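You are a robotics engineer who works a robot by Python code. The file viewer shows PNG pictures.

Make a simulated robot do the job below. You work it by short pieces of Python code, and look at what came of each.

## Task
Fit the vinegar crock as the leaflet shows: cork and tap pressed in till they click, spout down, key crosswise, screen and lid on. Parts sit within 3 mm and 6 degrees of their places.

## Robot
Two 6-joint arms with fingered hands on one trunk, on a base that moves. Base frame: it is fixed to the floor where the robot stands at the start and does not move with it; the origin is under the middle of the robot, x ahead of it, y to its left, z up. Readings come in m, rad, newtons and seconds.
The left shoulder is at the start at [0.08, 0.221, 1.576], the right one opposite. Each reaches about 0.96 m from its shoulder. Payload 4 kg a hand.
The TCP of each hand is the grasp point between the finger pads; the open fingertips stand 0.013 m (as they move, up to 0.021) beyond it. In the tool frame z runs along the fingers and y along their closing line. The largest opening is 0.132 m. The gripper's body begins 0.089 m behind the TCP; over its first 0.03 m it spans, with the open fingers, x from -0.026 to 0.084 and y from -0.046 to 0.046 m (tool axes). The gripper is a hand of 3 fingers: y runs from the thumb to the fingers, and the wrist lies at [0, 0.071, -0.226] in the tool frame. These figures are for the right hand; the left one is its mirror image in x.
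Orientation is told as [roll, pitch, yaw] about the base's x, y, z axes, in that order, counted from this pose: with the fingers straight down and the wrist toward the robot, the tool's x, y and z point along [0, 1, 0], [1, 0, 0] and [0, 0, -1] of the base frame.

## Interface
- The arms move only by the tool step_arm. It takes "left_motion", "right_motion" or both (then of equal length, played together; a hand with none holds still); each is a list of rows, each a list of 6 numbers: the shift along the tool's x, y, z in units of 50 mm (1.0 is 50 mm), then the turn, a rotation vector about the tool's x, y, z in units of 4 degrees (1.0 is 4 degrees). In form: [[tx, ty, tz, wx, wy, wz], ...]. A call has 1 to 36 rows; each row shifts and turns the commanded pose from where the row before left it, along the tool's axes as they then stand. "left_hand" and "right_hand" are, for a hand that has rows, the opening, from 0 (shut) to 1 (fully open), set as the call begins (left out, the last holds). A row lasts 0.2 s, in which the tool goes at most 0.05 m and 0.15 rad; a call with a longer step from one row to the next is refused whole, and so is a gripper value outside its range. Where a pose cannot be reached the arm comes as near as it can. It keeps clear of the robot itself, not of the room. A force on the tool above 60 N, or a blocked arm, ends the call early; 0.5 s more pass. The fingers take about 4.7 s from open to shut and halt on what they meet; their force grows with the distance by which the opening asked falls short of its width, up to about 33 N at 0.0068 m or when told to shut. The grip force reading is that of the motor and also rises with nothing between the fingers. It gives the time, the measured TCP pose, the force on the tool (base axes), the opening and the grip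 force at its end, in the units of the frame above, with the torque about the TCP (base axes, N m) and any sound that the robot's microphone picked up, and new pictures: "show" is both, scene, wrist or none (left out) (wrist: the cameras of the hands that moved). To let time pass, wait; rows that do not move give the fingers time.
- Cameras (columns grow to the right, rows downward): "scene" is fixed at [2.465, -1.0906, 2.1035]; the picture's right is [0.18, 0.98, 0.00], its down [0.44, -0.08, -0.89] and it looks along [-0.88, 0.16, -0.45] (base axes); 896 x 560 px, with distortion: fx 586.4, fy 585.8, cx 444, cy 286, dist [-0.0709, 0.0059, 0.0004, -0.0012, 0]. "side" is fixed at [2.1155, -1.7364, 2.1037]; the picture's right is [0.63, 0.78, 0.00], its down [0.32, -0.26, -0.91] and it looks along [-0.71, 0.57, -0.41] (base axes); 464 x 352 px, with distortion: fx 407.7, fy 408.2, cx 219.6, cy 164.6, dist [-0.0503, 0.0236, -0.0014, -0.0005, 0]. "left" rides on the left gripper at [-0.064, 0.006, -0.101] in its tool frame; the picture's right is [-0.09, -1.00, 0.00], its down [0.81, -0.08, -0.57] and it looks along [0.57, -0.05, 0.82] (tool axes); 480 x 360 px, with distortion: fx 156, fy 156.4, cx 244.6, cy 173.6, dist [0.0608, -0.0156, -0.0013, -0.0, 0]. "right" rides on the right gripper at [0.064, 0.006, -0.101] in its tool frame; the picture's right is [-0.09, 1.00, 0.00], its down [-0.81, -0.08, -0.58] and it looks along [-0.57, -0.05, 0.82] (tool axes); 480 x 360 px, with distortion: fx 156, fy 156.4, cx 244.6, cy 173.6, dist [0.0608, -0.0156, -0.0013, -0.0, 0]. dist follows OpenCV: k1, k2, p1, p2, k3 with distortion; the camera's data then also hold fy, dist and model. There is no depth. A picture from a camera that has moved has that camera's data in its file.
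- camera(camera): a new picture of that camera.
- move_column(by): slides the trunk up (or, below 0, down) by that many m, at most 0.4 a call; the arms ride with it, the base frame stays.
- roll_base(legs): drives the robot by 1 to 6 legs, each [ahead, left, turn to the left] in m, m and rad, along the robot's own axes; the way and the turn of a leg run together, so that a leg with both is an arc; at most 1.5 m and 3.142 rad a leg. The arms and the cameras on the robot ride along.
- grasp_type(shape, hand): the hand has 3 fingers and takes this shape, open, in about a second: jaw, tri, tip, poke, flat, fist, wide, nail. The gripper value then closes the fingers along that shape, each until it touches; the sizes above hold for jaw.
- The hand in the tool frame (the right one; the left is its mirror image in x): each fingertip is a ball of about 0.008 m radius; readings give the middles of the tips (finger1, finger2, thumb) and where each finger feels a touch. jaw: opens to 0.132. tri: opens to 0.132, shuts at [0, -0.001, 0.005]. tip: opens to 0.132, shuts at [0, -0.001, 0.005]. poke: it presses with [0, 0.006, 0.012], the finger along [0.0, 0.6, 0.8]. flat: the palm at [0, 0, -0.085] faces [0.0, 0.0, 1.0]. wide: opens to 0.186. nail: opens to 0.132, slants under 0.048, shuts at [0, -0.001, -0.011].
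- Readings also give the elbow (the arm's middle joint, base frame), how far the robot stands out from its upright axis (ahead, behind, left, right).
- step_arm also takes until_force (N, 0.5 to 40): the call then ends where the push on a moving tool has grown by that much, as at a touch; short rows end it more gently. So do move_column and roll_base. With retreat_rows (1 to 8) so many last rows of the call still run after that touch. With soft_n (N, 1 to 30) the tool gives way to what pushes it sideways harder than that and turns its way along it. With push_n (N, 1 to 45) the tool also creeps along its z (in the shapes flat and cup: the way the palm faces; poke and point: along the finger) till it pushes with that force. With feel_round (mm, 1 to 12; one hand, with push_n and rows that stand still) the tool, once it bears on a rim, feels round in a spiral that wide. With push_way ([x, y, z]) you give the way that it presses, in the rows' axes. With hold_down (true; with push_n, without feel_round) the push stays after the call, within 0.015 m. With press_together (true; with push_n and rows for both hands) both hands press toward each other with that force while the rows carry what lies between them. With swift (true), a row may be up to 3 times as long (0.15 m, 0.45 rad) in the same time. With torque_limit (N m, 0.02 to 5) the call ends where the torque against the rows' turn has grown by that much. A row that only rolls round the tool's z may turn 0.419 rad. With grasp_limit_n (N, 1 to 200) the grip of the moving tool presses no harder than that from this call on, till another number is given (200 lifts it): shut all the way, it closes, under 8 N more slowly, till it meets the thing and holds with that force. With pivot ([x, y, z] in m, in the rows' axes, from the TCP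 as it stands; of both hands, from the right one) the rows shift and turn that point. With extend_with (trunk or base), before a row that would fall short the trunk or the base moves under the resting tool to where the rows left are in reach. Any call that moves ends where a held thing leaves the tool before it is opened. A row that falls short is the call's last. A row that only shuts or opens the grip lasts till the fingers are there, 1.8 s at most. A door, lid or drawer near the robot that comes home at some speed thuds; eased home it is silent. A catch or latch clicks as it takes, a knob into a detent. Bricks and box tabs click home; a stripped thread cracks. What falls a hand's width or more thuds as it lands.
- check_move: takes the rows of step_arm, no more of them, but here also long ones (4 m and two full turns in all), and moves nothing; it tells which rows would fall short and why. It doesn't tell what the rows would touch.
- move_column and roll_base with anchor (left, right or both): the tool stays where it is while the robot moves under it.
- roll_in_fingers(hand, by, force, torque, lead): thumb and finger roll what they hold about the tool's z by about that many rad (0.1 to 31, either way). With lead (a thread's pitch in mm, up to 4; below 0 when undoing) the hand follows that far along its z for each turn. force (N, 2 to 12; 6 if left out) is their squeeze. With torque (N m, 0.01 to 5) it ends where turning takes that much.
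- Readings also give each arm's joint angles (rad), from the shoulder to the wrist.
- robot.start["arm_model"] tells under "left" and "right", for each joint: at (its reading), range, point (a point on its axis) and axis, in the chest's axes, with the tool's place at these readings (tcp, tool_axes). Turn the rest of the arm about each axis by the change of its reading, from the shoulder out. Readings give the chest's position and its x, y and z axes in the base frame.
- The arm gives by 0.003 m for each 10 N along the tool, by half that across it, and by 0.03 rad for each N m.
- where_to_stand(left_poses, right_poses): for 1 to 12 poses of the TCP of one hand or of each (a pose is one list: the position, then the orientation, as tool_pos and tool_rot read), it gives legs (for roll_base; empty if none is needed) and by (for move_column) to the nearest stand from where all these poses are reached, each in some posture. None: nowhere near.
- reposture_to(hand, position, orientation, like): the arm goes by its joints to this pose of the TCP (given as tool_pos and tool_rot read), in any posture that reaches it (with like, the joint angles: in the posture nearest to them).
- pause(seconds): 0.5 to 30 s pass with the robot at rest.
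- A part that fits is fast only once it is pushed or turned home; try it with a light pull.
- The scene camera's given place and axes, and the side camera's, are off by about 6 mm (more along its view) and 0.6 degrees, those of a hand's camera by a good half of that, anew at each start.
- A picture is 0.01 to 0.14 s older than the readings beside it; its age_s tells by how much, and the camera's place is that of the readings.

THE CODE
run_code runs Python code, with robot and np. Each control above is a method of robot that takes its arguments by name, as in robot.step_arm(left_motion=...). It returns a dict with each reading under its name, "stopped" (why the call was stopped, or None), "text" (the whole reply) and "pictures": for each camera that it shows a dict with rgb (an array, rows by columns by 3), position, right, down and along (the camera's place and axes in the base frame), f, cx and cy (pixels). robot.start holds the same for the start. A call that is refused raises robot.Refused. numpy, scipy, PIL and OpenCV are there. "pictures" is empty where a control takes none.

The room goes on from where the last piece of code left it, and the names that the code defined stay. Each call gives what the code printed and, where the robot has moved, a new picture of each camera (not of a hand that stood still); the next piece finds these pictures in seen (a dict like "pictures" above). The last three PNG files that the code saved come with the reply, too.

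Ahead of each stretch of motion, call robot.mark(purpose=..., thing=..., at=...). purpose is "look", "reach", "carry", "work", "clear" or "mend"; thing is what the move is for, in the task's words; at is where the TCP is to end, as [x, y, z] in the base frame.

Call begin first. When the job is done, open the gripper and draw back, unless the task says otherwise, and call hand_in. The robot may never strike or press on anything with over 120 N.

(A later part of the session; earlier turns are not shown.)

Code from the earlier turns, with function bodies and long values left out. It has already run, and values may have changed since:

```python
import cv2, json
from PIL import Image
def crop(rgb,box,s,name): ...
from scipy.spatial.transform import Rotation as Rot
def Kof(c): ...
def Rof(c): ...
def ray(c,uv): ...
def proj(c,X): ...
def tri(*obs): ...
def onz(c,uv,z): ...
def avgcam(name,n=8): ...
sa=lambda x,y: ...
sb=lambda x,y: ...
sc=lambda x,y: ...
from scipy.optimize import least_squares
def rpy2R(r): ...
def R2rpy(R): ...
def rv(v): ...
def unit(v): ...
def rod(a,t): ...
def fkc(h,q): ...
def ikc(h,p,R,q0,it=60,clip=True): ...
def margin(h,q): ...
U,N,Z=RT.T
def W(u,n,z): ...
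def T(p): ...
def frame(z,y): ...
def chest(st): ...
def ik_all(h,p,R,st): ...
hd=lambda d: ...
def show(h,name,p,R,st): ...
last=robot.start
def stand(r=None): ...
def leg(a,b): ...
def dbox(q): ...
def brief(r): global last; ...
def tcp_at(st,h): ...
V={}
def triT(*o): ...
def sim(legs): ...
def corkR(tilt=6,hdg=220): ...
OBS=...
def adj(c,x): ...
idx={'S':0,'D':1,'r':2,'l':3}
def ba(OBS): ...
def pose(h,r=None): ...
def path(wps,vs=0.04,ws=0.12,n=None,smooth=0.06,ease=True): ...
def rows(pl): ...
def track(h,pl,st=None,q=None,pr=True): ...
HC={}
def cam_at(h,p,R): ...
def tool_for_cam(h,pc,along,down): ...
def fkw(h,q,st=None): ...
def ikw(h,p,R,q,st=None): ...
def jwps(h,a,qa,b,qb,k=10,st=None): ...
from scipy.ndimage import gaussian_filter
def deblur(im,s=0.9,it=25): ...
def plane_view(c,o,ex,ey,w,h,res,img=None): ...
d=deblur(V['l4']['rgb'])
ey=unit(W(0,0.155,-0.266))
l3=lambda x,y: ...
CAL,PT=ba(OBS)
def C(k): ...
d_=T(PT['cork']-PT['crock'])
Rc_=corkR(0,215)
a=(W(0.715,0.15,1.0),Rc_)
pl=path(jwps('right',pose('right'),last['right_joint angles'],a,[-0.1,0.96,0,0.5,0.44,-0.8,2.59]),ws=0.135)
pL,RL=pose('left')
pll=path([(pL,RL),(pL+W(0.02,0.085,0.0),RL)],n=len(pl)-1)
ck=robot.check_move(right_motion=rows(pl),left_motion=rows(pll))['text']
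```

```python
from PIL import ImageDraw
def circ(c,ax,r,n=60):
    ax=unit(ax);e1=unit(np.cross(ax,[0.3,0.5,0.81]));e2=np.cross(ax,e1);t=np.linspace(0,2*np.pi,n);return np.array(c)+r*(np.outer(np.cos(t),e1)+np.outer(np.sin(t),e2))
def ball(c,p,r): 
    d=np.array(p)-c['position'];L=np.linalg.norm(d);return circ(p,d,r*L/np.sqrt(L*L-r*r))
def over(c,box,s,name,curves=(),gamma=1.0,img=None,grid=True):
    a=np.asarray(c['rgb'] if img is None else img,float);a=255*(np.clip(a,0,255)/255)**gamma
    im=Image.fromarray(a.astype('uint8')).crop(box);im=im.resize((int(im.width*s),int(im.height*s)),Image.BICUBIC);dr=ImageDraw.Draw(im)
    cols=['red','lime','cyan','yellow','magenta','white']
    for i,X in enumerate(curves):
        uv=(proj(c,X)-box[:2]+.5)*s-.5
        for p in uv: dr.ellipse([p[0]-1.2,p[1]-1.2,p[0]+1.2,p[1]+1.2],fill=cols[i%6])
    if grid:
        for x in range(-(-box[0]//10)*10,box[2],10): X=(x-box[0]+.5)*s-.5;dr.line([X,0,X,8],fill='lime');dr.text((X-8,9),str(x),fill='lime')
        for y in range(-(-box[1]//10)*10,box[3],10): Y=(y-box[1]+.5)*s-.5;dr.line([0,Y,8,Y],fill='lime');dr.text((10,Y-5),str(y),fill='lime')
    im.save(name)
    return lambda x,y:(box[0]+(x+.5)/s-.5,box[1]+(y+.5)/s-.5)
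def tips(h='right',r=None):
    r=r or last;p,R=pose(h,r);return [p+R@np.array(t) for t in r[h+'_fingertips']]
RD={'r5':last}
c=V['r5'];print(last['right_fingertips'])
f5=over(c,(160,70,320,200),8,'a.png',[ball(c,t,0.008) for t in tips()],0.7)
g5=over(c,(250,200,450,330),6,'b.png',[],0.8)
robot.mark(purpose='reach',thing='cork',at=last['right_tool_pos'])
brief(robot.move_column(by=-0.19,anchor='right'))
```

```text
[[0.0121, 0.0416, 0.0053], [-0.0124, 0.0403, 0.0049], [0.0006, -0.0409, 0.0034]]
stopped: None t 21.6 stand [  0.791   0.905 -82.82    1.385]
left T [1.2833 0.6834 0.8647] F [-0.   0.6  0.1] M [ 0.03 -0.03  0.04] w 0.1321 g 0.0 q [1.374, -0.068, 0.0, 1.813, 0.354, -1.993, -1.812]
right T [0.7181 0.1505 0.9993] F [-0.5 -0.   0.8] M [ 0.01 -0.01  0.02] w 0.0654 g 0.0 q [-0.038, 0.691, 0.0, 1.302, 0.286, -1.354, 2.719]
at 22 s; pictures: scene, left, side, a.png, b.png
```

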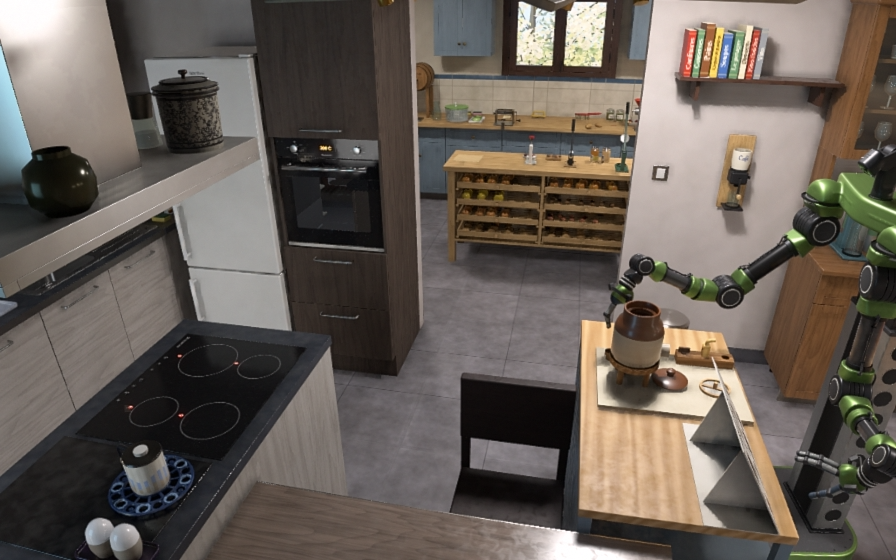

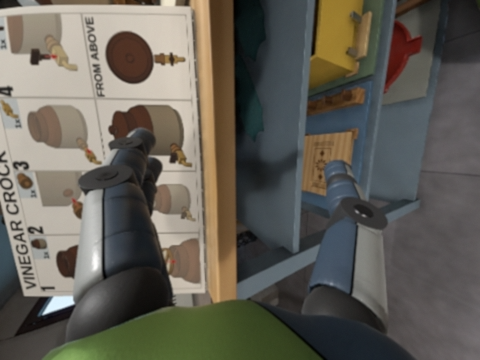

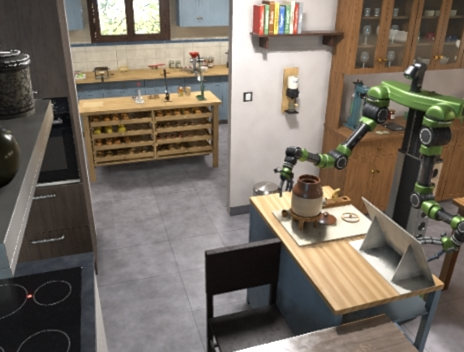

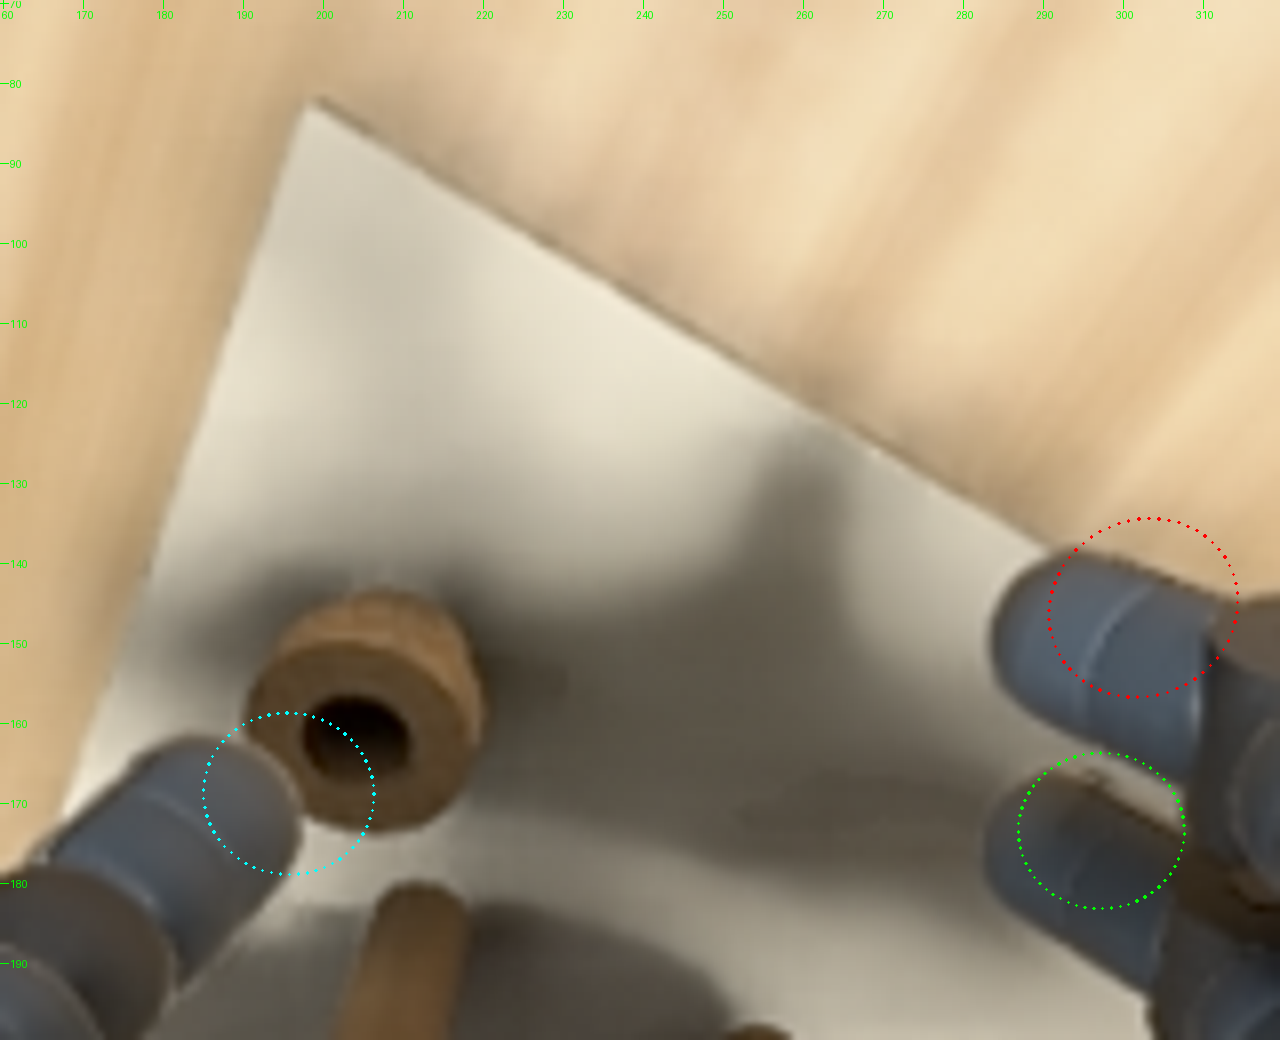

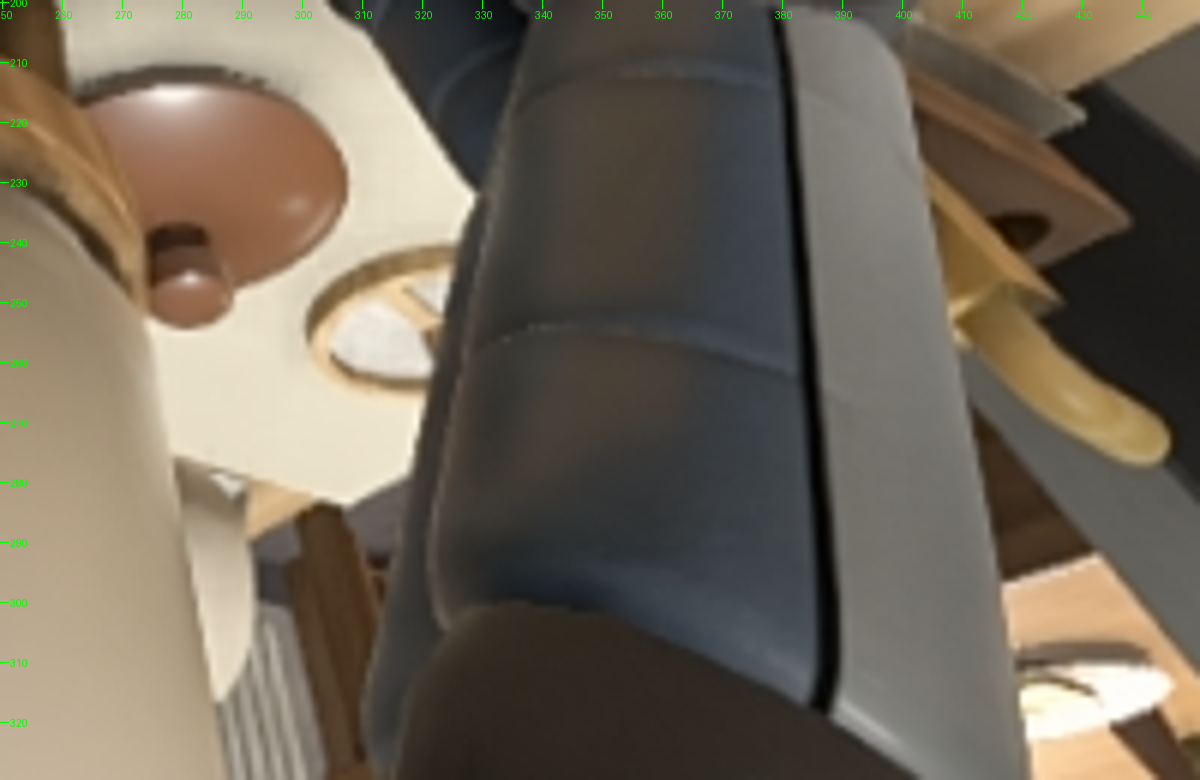

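```python
V['r6']=avgcam('right');RD['r6']=last;V['l6']=avgcam('left',16);RD['r0']=robot.start
for k in ('r0','r5','r6'):
    p,R=pose('right',RD[k]);u_,_,vt=np.linalg.svd(R.T@Rof(V[k]));print(k,R.T@(V[k]['position']-p),Rot.from_matrix(HC['right'][1].T@u_@vt).as_rotvec(),RD[k]['right_fingertips'])
print([robot.camera(camera='right')['pictures']['right']['position'] for i in range(3)])
c=V['r4'];Rr=Rof(c)@HC['right'][1].T;pr_=c['position']-Rr@HC['right'][0]
f4=over(c,(115,120,375,200),5,'a.png',[ball(c,pr_+Rr@np.array(t),0.008) for t in robot.start['right_fingertips']],0.7)
c=V['r6'];f6=over(c,(160,125,320,205),8,'b.png',[],0.7)
Image.fromarray(plane_view(V['l6'],W(1.32,.41,1.10),-U,ey,0.24,0.28,0.0002,deblur(V['l6']['rgb'])).astype('uint8')).save('c.png')
```

```text
r0 [ 0.0647  0.0044 -0.1005] [-0.0015  0.0021  0.0013] [[0.012, 0.0744, 0.0048], [-0.0119, 0.0734, 0.0049], [0.0, -0.0748, 0.0035]]
r5 [ 0.0656  0.0039 -0.1011] [-0.0011  0.0029 -0.0002] [[0.0121, 0.0416, 0.0053], [-0.0124, 0.0403, 0.0049], [0.0006, -0.0409, 0.0034]]
r6 [ 0.0633  0.0063 -0.103 ] [-0.0005 -0.      0.0014] [[0.0121, 0.0416, 0.0053], [-0.0124, 0.0403, 0.0049], [0.0006, -0.0409, 0.0034]]
[array([ 0.6592, -0.1401,  1.1027]), array([ 0.6592, -0.1401,  1.1027]), array([ 0.6592, -0.1401,  1.1027])]
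at 22 s; pictures: a.png, b.png, c.png
```

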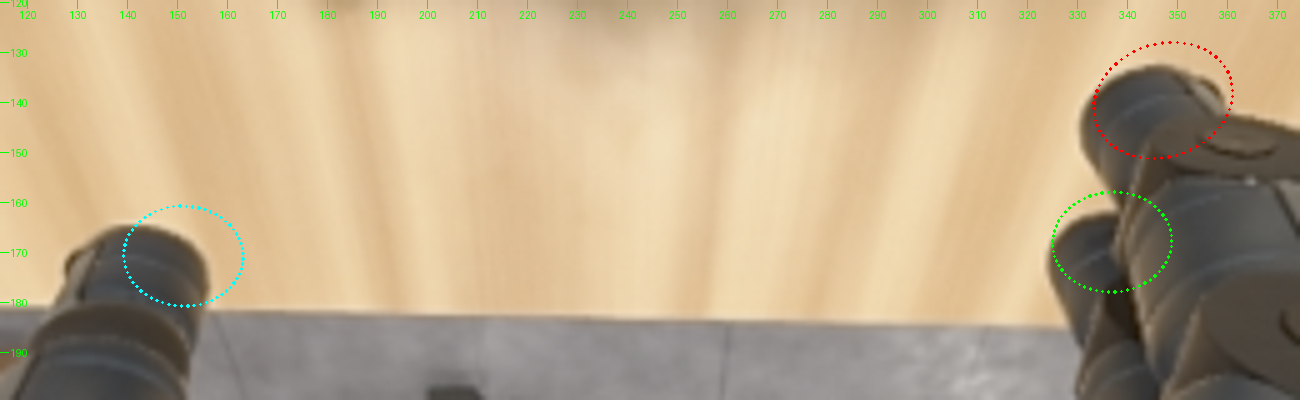

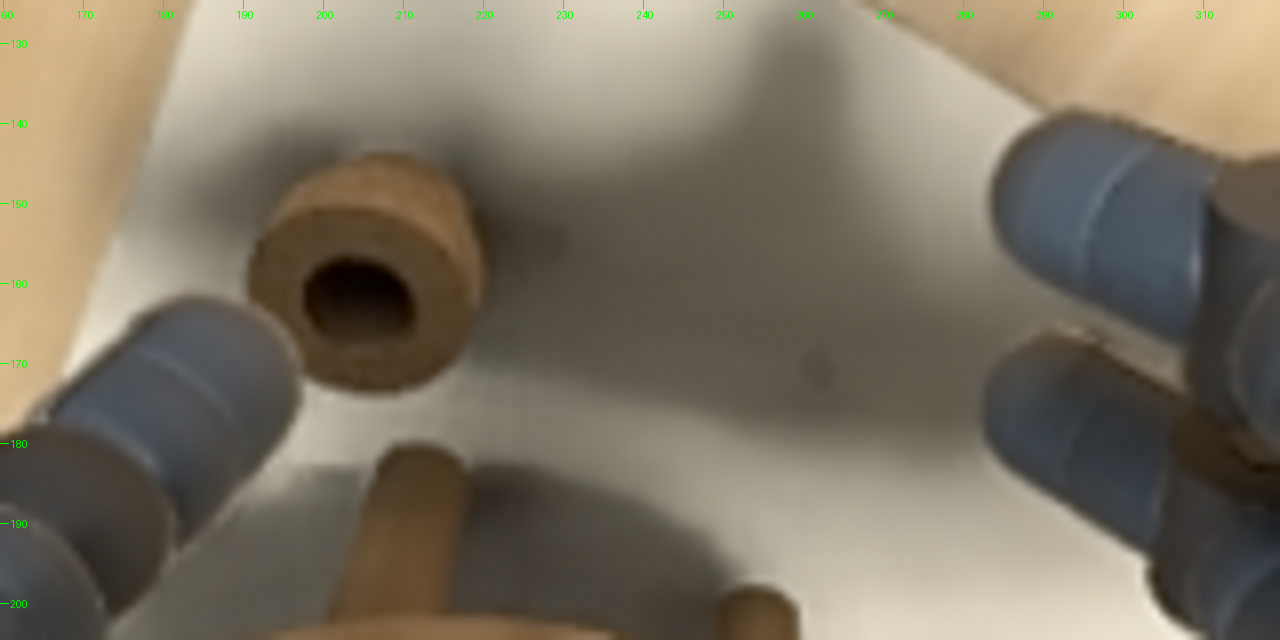

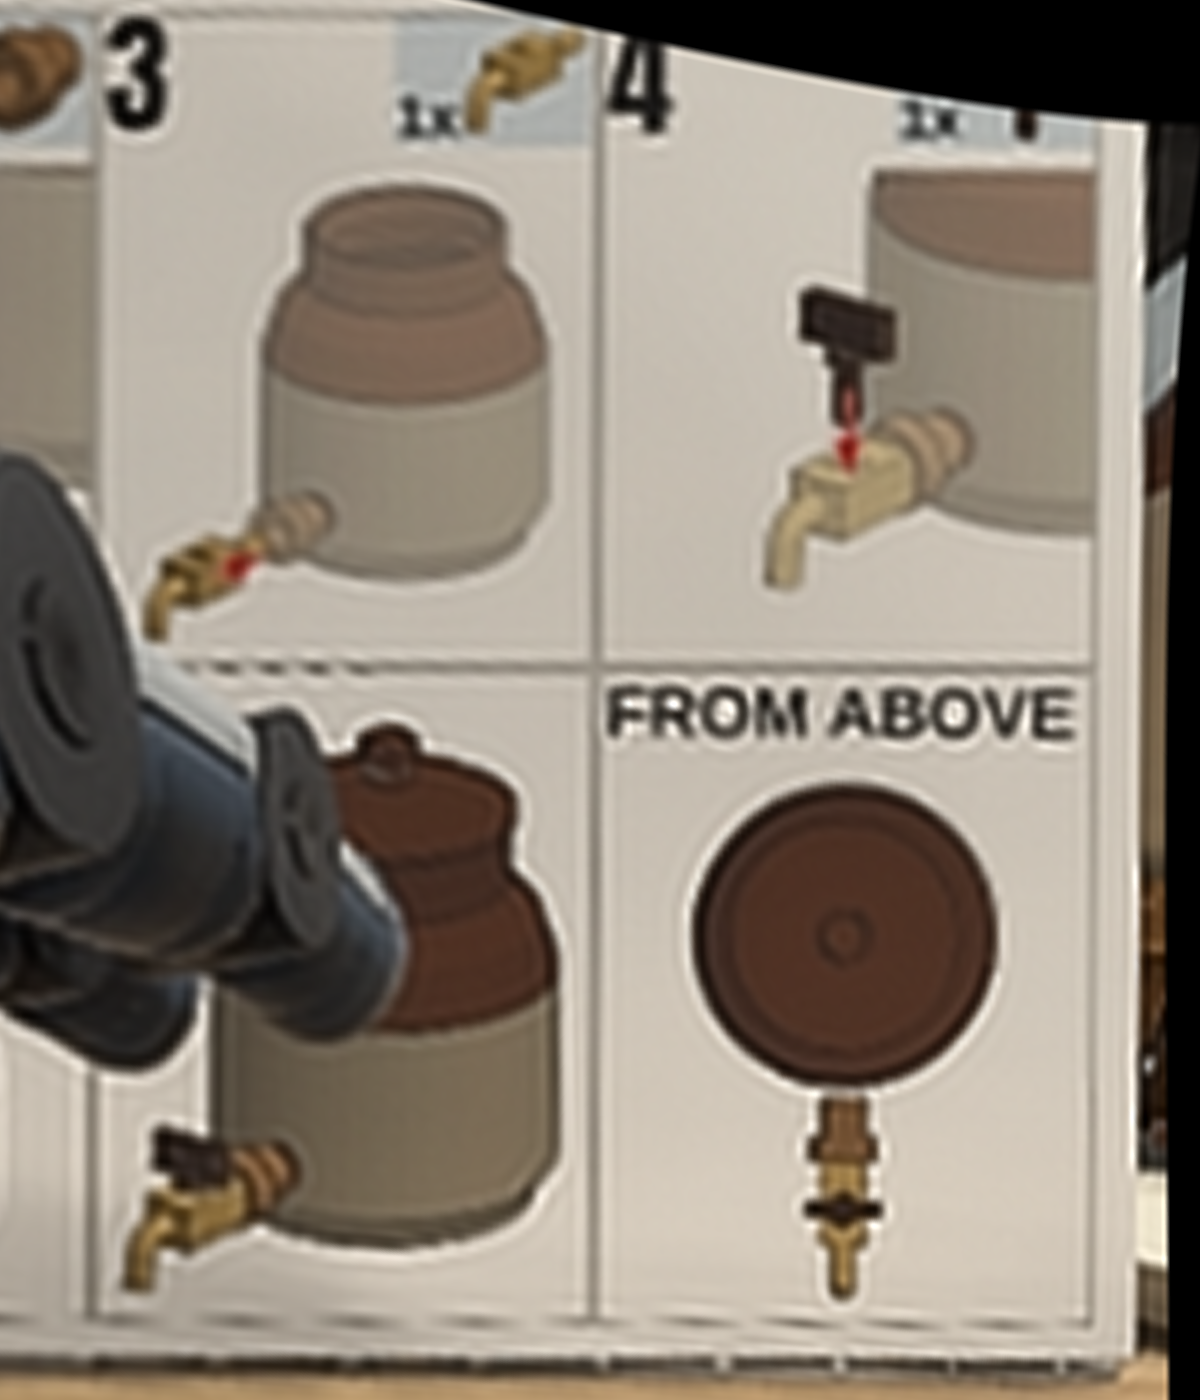

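```python
print(V['r5']['position']-V['r6']['position'],V['r5']['along']-V['r6']['along'],V['r5']['right']-V['r6']['right'])
def orth(M): u_,_,vt=np.linalg.svd(M);return u_@vt
HC['right']=(np.array([0.0643,0.0057,-0.1012]),HC['right'][1]@rv([-0.0008,0.0012,0.0006]))
def tool_of(c,h='right'):
    R=orth(Rof(c))@HC[h][1].T;return c['position']-R@HC[h][0],R
TC=cam_at('right',np.zeros(3),np.eye(3))
t5=RD['r5']['right_fingertips'];t0=robot.start['right_fingertips']
SIL=[(t5[0],0,[f6(*p) for p in [(1085,110),(1040,120),(1008,150),(991,195),(998,235),(1025,265)]]),
(t5[1],1,[f6(*p) for p in [(1055,329),(1015,345),(990,375),(983,405),(992,440),(1010,460)]]),
(t5[2],2,[f6(*p) for p in [(200,296),(160,303),(245,307),(280,335),(301,380),(298,420)]]),
(t0[0],0,[f4(*p) for p in [(1155,66),(1120,74),(1092,95),(1080,125),(1086,155)]]),
(t0[1],1,[f4(*p) for p in [(1100,214),(1070,226),(1050,250),(1050,275)]]),
(t0[2],2,[f4(*p) for p in [(135,226),(165,231),(192,247),(207,275),(110,232)]])]
def rays(c,uv):
    p=cv2.undistortPointsIter(np.array(uv,float).reshape(-1,1,2),Kof(c),np.array(c['dist'],float),None,None,(3,50,1e-9))[:,0]
    d=np.c_[p,np.ones(len(p))]@Rof(c).T;return d/np.linalg.norm(d,axis=1)[:,None]
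def silres(x,rr):
    c=adj(TC,x);return np.concatenate([np.linalg.norm(np.cross(rays(c,uv),np.array(t)-c['position']),axis=1)-rr[i] for t,i,uv in SIL])
s=least_squares(lambda x:np.r_[silres(x[:6],x[6:])/0.0005,x[:3]/0.004,x[3:6]/0.006,(x[6:]-0.008)/0.001],np.r_[np.zeros(6),[.008]*3]);print(s.x,np.round(silres(s.x[:6],s.x[6:])*1000,1))
OBS['matc1'].append(('r5',f5(308,100)));OBS['cork'].append(('r5',f5(357,737)));OBS['lid'].append(('r5',g5(189,297)))
OBS['matc3']=[('r5',g5(350,503)),('S',sc(773,548))];OBS['hole'].append(('r5',g5(1015,233)))
def ba(OBS):
    names=list(OBS);X0=np.array([tri(*[(V[k],uv) for k,uv in OBS[n]])[0] for n in names])
    sig=np.r_[[.006,.006,.01],[.008]*3,[.006,.006,.01],[.008]*3,[.004]*3,[.006]*3,[.004]*3,[.006]*3]
    def f(x):
        cs={k:adj(V[k],x[6*idx[k[0]]:6*idx[k[0]]+6]) for k in V};X=x[27:].reshape(-1,3);e=[x[:24]/sig,(x[24:27]-0.008)/0.001,silres(x[12:18],x[24:27])/0.0006]
        for n,Xi in zip(names,X):
            for k,uv in OBS[n]: e.append((proj(cs[k],Xi)[0]-uv)/0.5)
        d=dict(zip(names,X));e.append(np.array([d['A'][2]-d['B'][2],d['A'][2]-d['C'][2],d['matc1'][2]-d['matc2'][2],d['matc1'][2]-d['matc3'][2],d['lt1'][2]-d['lt2'][2]])/0.001)
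        return np.concatenate(e)
    s=least_squares(f,np.r_[np.zeros(24),[.008]*3,X0.ravel()],loss='soft_l1');print('cost',s.cost);print(s.x[:24].reshape(4,6),s.x[24:27])
    return s.x[:24].reshape(4,6),dict(zip(names,s.x[27:].reshape(-1,3)))
CAL,PT=ba(OBS)
for n in PT: print(n,T(PT[n]),[(k,np.round(proj(C(k),PT[n])[0]-uv,1).tolist()) for k,uv in OBS[n]])
c=C('r6');p,R=tool_of(V['r6'])
over(c,(160,125,320,205),8,'b.png',[ball(c,p+R@np.array(t),0.008) for t in t5]+[circ(PT['cork'],Z,0.018),circ(PT['cork']-0.015*Z,Z,0.018),circ(PT['cork'],Z,0.009)],0.7)
```

```text
[-0.0007 -0.0016 -0.002 ] [0.0019 0.0016 0.0014] [0.     0.     0.0017]
[ 0.0041 -0.0035  0.0027 -0.0029  0.0027  0.0024  0.0078  0.007   0.0081] [-1.  -0.5 -0.2  0.3  0.7  0.7  1.3  0.5 -0.1 -0.5 -0.8 -0.8 -0.1  0.5
 -0.7 -0.9 -0.3  0.5 -0.4 -0.2  0.1  0.2  0.5  0.7 -0.  -0.2 -0.3  0.4
  0.1  0.1  0.2  0.4]
cost 26.14554993115474
[[ 0.001  -0.0024  0.0028  0.0003 -0.0048  0.0066]
 [-0.0009  0.0012 -0.008   0.0047 -0.0013 -0.0037]
 [ 0.0048 -0.0034  0.003  -0.001  -0.003   0.0002]
 [-0.0009  0.0025 -0.0013 -0.0042  0.0001 -0.0014]] [0.0079 0.0071 0.0081]
matc1 [0.7048 0.0831 0.8756] [('r0', [-0.0, 0.0]), ('r1', [0.1, 1.1]), ('S', [-0.3, 0.2]), ('D', [-0.3, -0.1]), ('r5', [0.5, 0.1])]
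A [0.4757 0.0308 0.8621] [('r1', [-0.5, 0.1]), ('r2', [-0.0, -0.3]), ('S', [-1.3, -0.1]), ('D', [0.1, -0.2])]
crock [0.8876 0.2032 1.1589] [('S', [0.0, -0.1]), ('D', [0.0, 0.2])]
lid [0.8872 0.3339 0.9242] [('S', [0.1, 0.2]), ('D', [0.1, 0.1]), ('l3', [-0.0, -0.4]), ('r5', [-0.1, 0.1])]
screen [0.9053 0.4854 0.9039] [('S', [-0.1, -0.2]), ('D', [-0.2, -1.0]), ('l3', [0.3, 0.3])]
cork [0.7815 0.1273 0.9121] [('S', [0.8, -0.4]), ('D', [-0.1, 0.2]), ('l3', [-0.0, 0.4]), ('r5', [-0.1, -0.1])]
matc2 [1.0651 0.0848 0.8755] [('S', [-0.1, -0.2]), ('D', [0.2, 0.1])]
hole [0.7394 0.5497 0.9103] [('S', [0.0, 0.2]), ('D', [-0.1, -0.3]), ('r5', [-0.0, 0.0])]
spout [0.7536 0.4982 0.986 ] [('S', [0.0, -0.0]), ('D', [0.0, 0.0])]
lt1 [1.0959 0.3967 1.1264] [('S', [-0.1, -0.0]), ('D', [0.1, 0.3]), ('l4', [-0.1, -0.0])]
B [0.4747 0.5976 0.8626] [('S', [0.2, 0.3]), ('D', [0.1, 0.3]), ('r4', [0.1, 0.1])]
lt2 [1.5157 0.3946 1.1266] [('S', [0.2, 0.1]), ('D', [-0.5, 0.2])]
lb2 [1.5133 0.5459 0.8656] [('S', [-0.2, -0.1]), ('D', [0.3, -0.0]), ('l2', [0.0, -0.0])]
C [1.5158 0.5967 0.862 ] [('S', [-0.1, -0.1]), ('D', [0.3, 0.0])]
boss [0.8863 0.3169 1.004 ] [('S', [0.1, 0.5]), ('D', [-0.2, -0.6]), ('l3', [-0.1, -0.0])]
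matc3 [1.0629 0.5823 0.8759] [('r5', [-0.2, -0.4]), ('S', [0.3, -0.2])]
at 22 s; pictures: b.png
```

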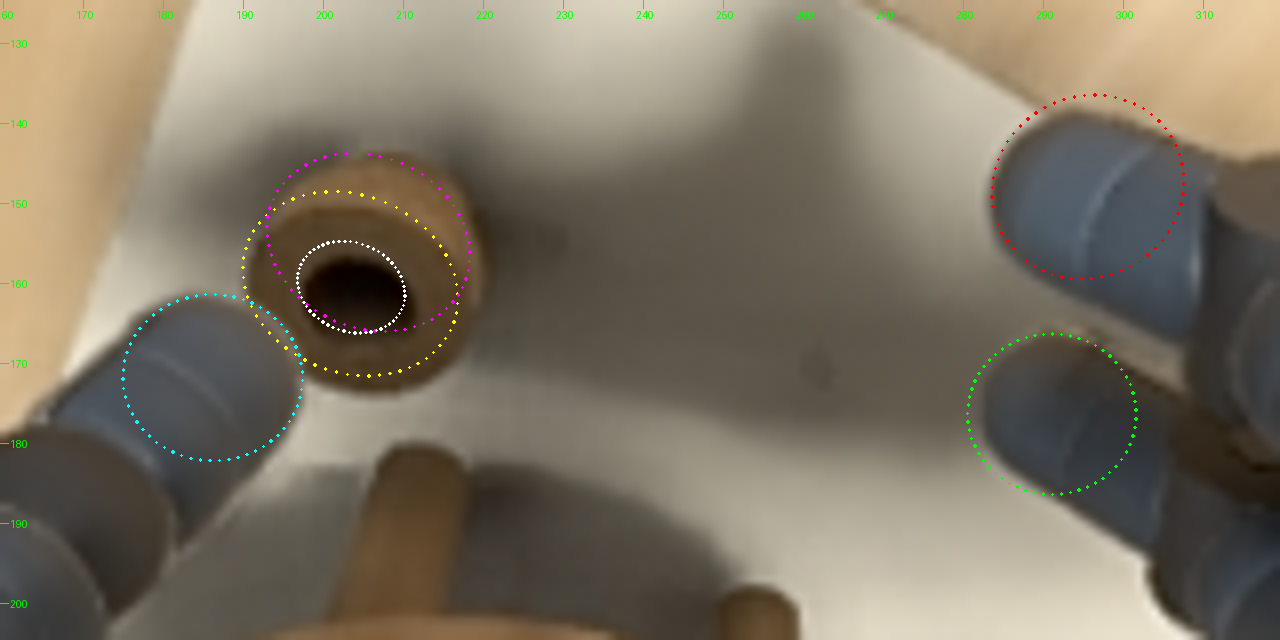

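```python
cc=PT['crock'].copy()
def rad(c,uv,cc):
    o,d=ray(c,uv);dh=unit(d[:2]);v=cc[:2]-o[:2];t=(v@dh)/np.linalg.norm(d[:2]);return round(dh[0]*v[1]-dh[1]*v[0],4),round(o[2]+t*d[2],3)
print('body',[rad(C('r5'),np.array(p)/2.5,cc) for p in [(384,640),(700,700),(720,850)]],'ring',[rad(C('r5'),np.array(p)/2.5,cc) for p in [(400,595),(686,605)]])
print('S',[rad(C('S'),sa(*p),cc) for p in [(195,330),(499,330),(262,160),(484,180),(476,470)]],'l3',[rad(C('l3'),l3(*p),cc) for p in [(208,470),(645,430),(188,640),(594,630)]])
def show_rows(h,pl):
    o=track(h,pl,pr=False);print(len(pl)-1,'rows; max err %.4f min margin %.2f'%(max(e for q,e in o),min(margin(h,q).min() for q,e in o)),'max dq',np.round(np.abs(np.diff([q for q,e in o],axis=0)).max(0),2),'q end',np.round(o[-1][0],2))
def go(h,wps,mark=None,pk={},start=None,**kw):
    pl=path([start or pose(h)]+wps,**pk);rw=rows(pl)
    ck=robot.check_move(**{h+'_motion':rw})['text']
    if 'fall short' in ck: print('NOT MOVED',ck);return None
    if mark: robot.mark(purpose=mark[0],thing=mark[1],at=[float(v) for v in wps[-1][0]])
    if 'hand' in kw: kw[h+'_hand']=kw.pop('hand')
    r=robot.step_arm(**{h+'_motion':rw},**kw);brief(r);return r
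def snap(k,h='right',n=8):
    c=avgcam(h,n);RD[k]=last
    p1,R1=tool_of(c,h);p2,R2=pose(h);p=(p1+p2)/2;R=orth(R1+R2)
    print('pose cam-vs-reading',T(p1-p2),'mean',T(p))
    d=cam_at(h,p,R);d['rgb']=c['rgb'];d['tool']=(p,R);V[k]=d;return d
```

```text
body [(np.float64(0.0821), np.float64(0.991)), (np.float64(-0.0872), np.float64(1.009)), (np.float64(-0.0852), np.float64(1.059))] ring [(np.float64(0.0848), np.float64(0.969)), (np.float64(-0.0884), np.float64(0.96))]
S [(np.float64(-0.0821), np.float64(1.02)), (np.float64(0.0833), np.float64(1.055)), (np.float64(-0.059), np.float64(1.137)), (np.float64(0.0608), np.float64(1.147)), (np.float64(0.0854), np.float64(0.961))] l3 [(np.float64(-0.0807), np.float64(1.032)), (np.float64(0.0872), np.float64(1.038)), (np.float64(-0.0814), np.float64(0.953)), (np.float64(0.0882), np.float64(0.958))]
at 22 s; pictures: none, as the robot has not moved
```

```python
tg=PT['cork']+0.036*Z
r=go('right',[(tg+W(-0.014,0.004,0.018),Rc_),(tg,Rc_)],('reach','cork'),dict(vs=0.025),hand=0.42)
snap('r7');c=C('r7');p,R=V['r7']['tool'];print(T(tg),np.degrees(Rot.from_matrix(Rc_.T@R).as_rotvec()))
f7=over(c,(180,125,310,215),10,'b.png',[ball(c,p+R@np.array(t),0.008) for t in last['right_fingertips']]+[circ(PT['cork'],Z,0.018),circ(PT['cork']-0.015*Z,Z,0.018),circ(PT['cork'],Z,0.009),circ(PT['cork']-0.037*Z,Z,0.012)],0.7)
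```

```text
stopped: None t 24.0 stand [  0.791   0.905 -82.82    1.386]
left T [1.2822 0.6843 0.8659] F [ 0.4 -0.9  0.6] M [ 0.01 -0.02  0.05] w 0.1321 g 0.2 q [1.374, -0.068, 0.0, 1.813, 0.354, -1.991, -1.812]
right T [0.779  0.1277 0.9472] F [-0.3 -0.   0.3] M [-0.03 -0.02  0.  ] w 0.0557 g 0.1 q [-0.126, 0.77, 0.0, 1.002, 0.26, -1.122, 2.747]
right joints allow a turn about the tool's z of [0.175, -1.047]
pose cam-vs-reading [-0.0015  0.0013  0.0002] mean [0.7783 0.1283 0.9473]
[0.7815 0.1273 0.9481] [-0.1567 -0.3315 -0.0159]
at 24 s; pictures: scene, right, side, b.png
```

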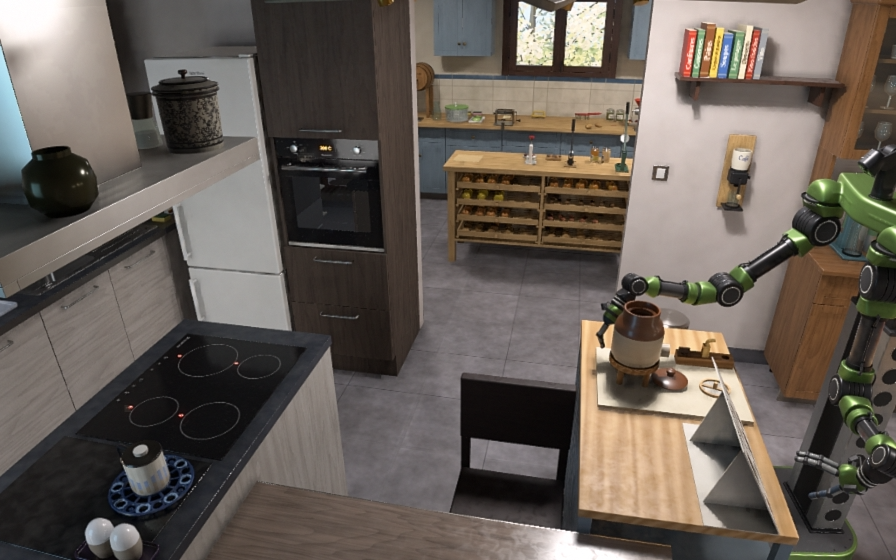

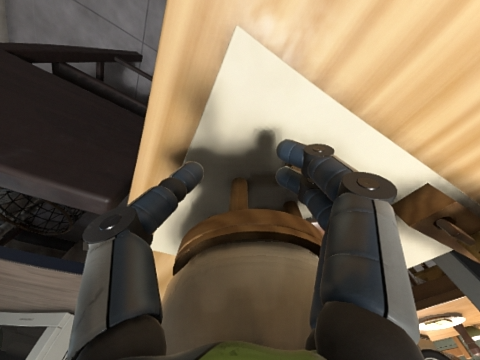

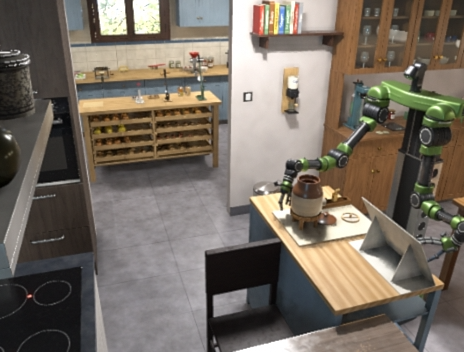

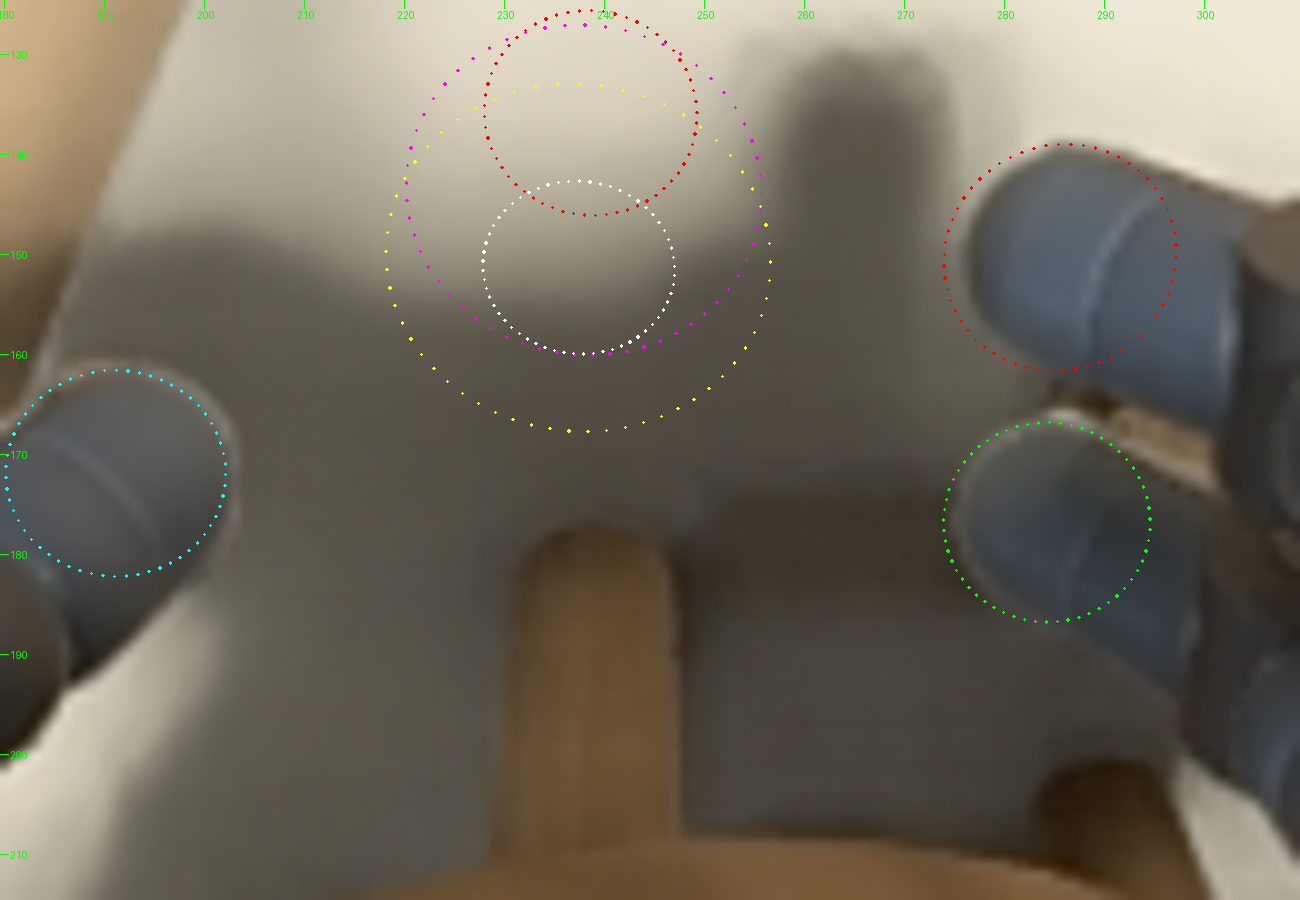

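```python
print(r['text'])
S7=avgcam('scene');D7=avgcam('side')
crop(S7['rgb'],(580,285,780,435),6,'a.png');crop(D7['rgb'],(270,165,380,250),11,'b.png')
f7=over(c,(260,130,380,230),10,'c.png',[],0.6)
print([T(onz(c,(296,169),z)) for z in (0.912,0.894,0.876)])
```

```text
time_s: 24.0
left_tool_pos: [1.4457, 0.149, 0.8659]
left_tool_rot: [-0.288, -1.078, -2.15]
left_ft_force: [0.0, -1.0, 0.6]
left_ft_torque: [0.0, -0.02, 0.05]
left_gripper_width: 0.1321
left_finger_force: 0.2
left_shape: jaw
left_fingertips: [[-0.0117, 0.0736, 0.0046], [0.0124, 0.0741, 0.0056], [-0.0004, -0.0754, 0.0038]]
left_joint angles: [1.374, -0.068, 0.0, 1.813, 0.354, -1.991, -1.812]
left_elbow: [1.2749, 0.3982, 1.0105]
right_tool_pos: [0.7695, -0.1762, 0.9472]
right_tool_rot: [-0.006, -0.002, 1.794]
right_ft_force: [-0.3, 0.1, 0.3]
right_ft_torque: [-0.04, -0.01, 0.0]
right_gripper_width: 0.0557
right_finger_force: 0.1
right_shape: jaw
right_fingertips: [[0.011, 0.0347, 0.0052], [-0.0125, 0.035, 0.0051], [-0.0003, -0.0375, 0.0041]]
right_joint angles: [-0.126, 0.77, 0.0, 1.002, 0.26, -1.122, 2.747]
right_elbow: [0.8004, 0.2334, 1.1428]
right joints allow a turn about the tool's z of: [0.175, -1.047]
trunk travel left (down, up): [-0.638, 0.202]
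robot x, y, heading: [1.074, 0.5393, -1.833]
stands out: [0.84, 0.29, 0.628, 0.3]
chest position: [1.0741, 0.5366, 1.3855]
chest axes: [[-0.2614, -0.9652, -0.0023], [0.9652, -0.2614, -0.0008], [0.0002, -0.0024, 1.0]]
[array([0.7697, 0.188 , 0.912 ]), array([0.7767, 0.2001, 0.894 ]), array([0.7836, 0.2123, 0.876 ])]
at 24 s; pictures: a.png, b.png, c.png
```

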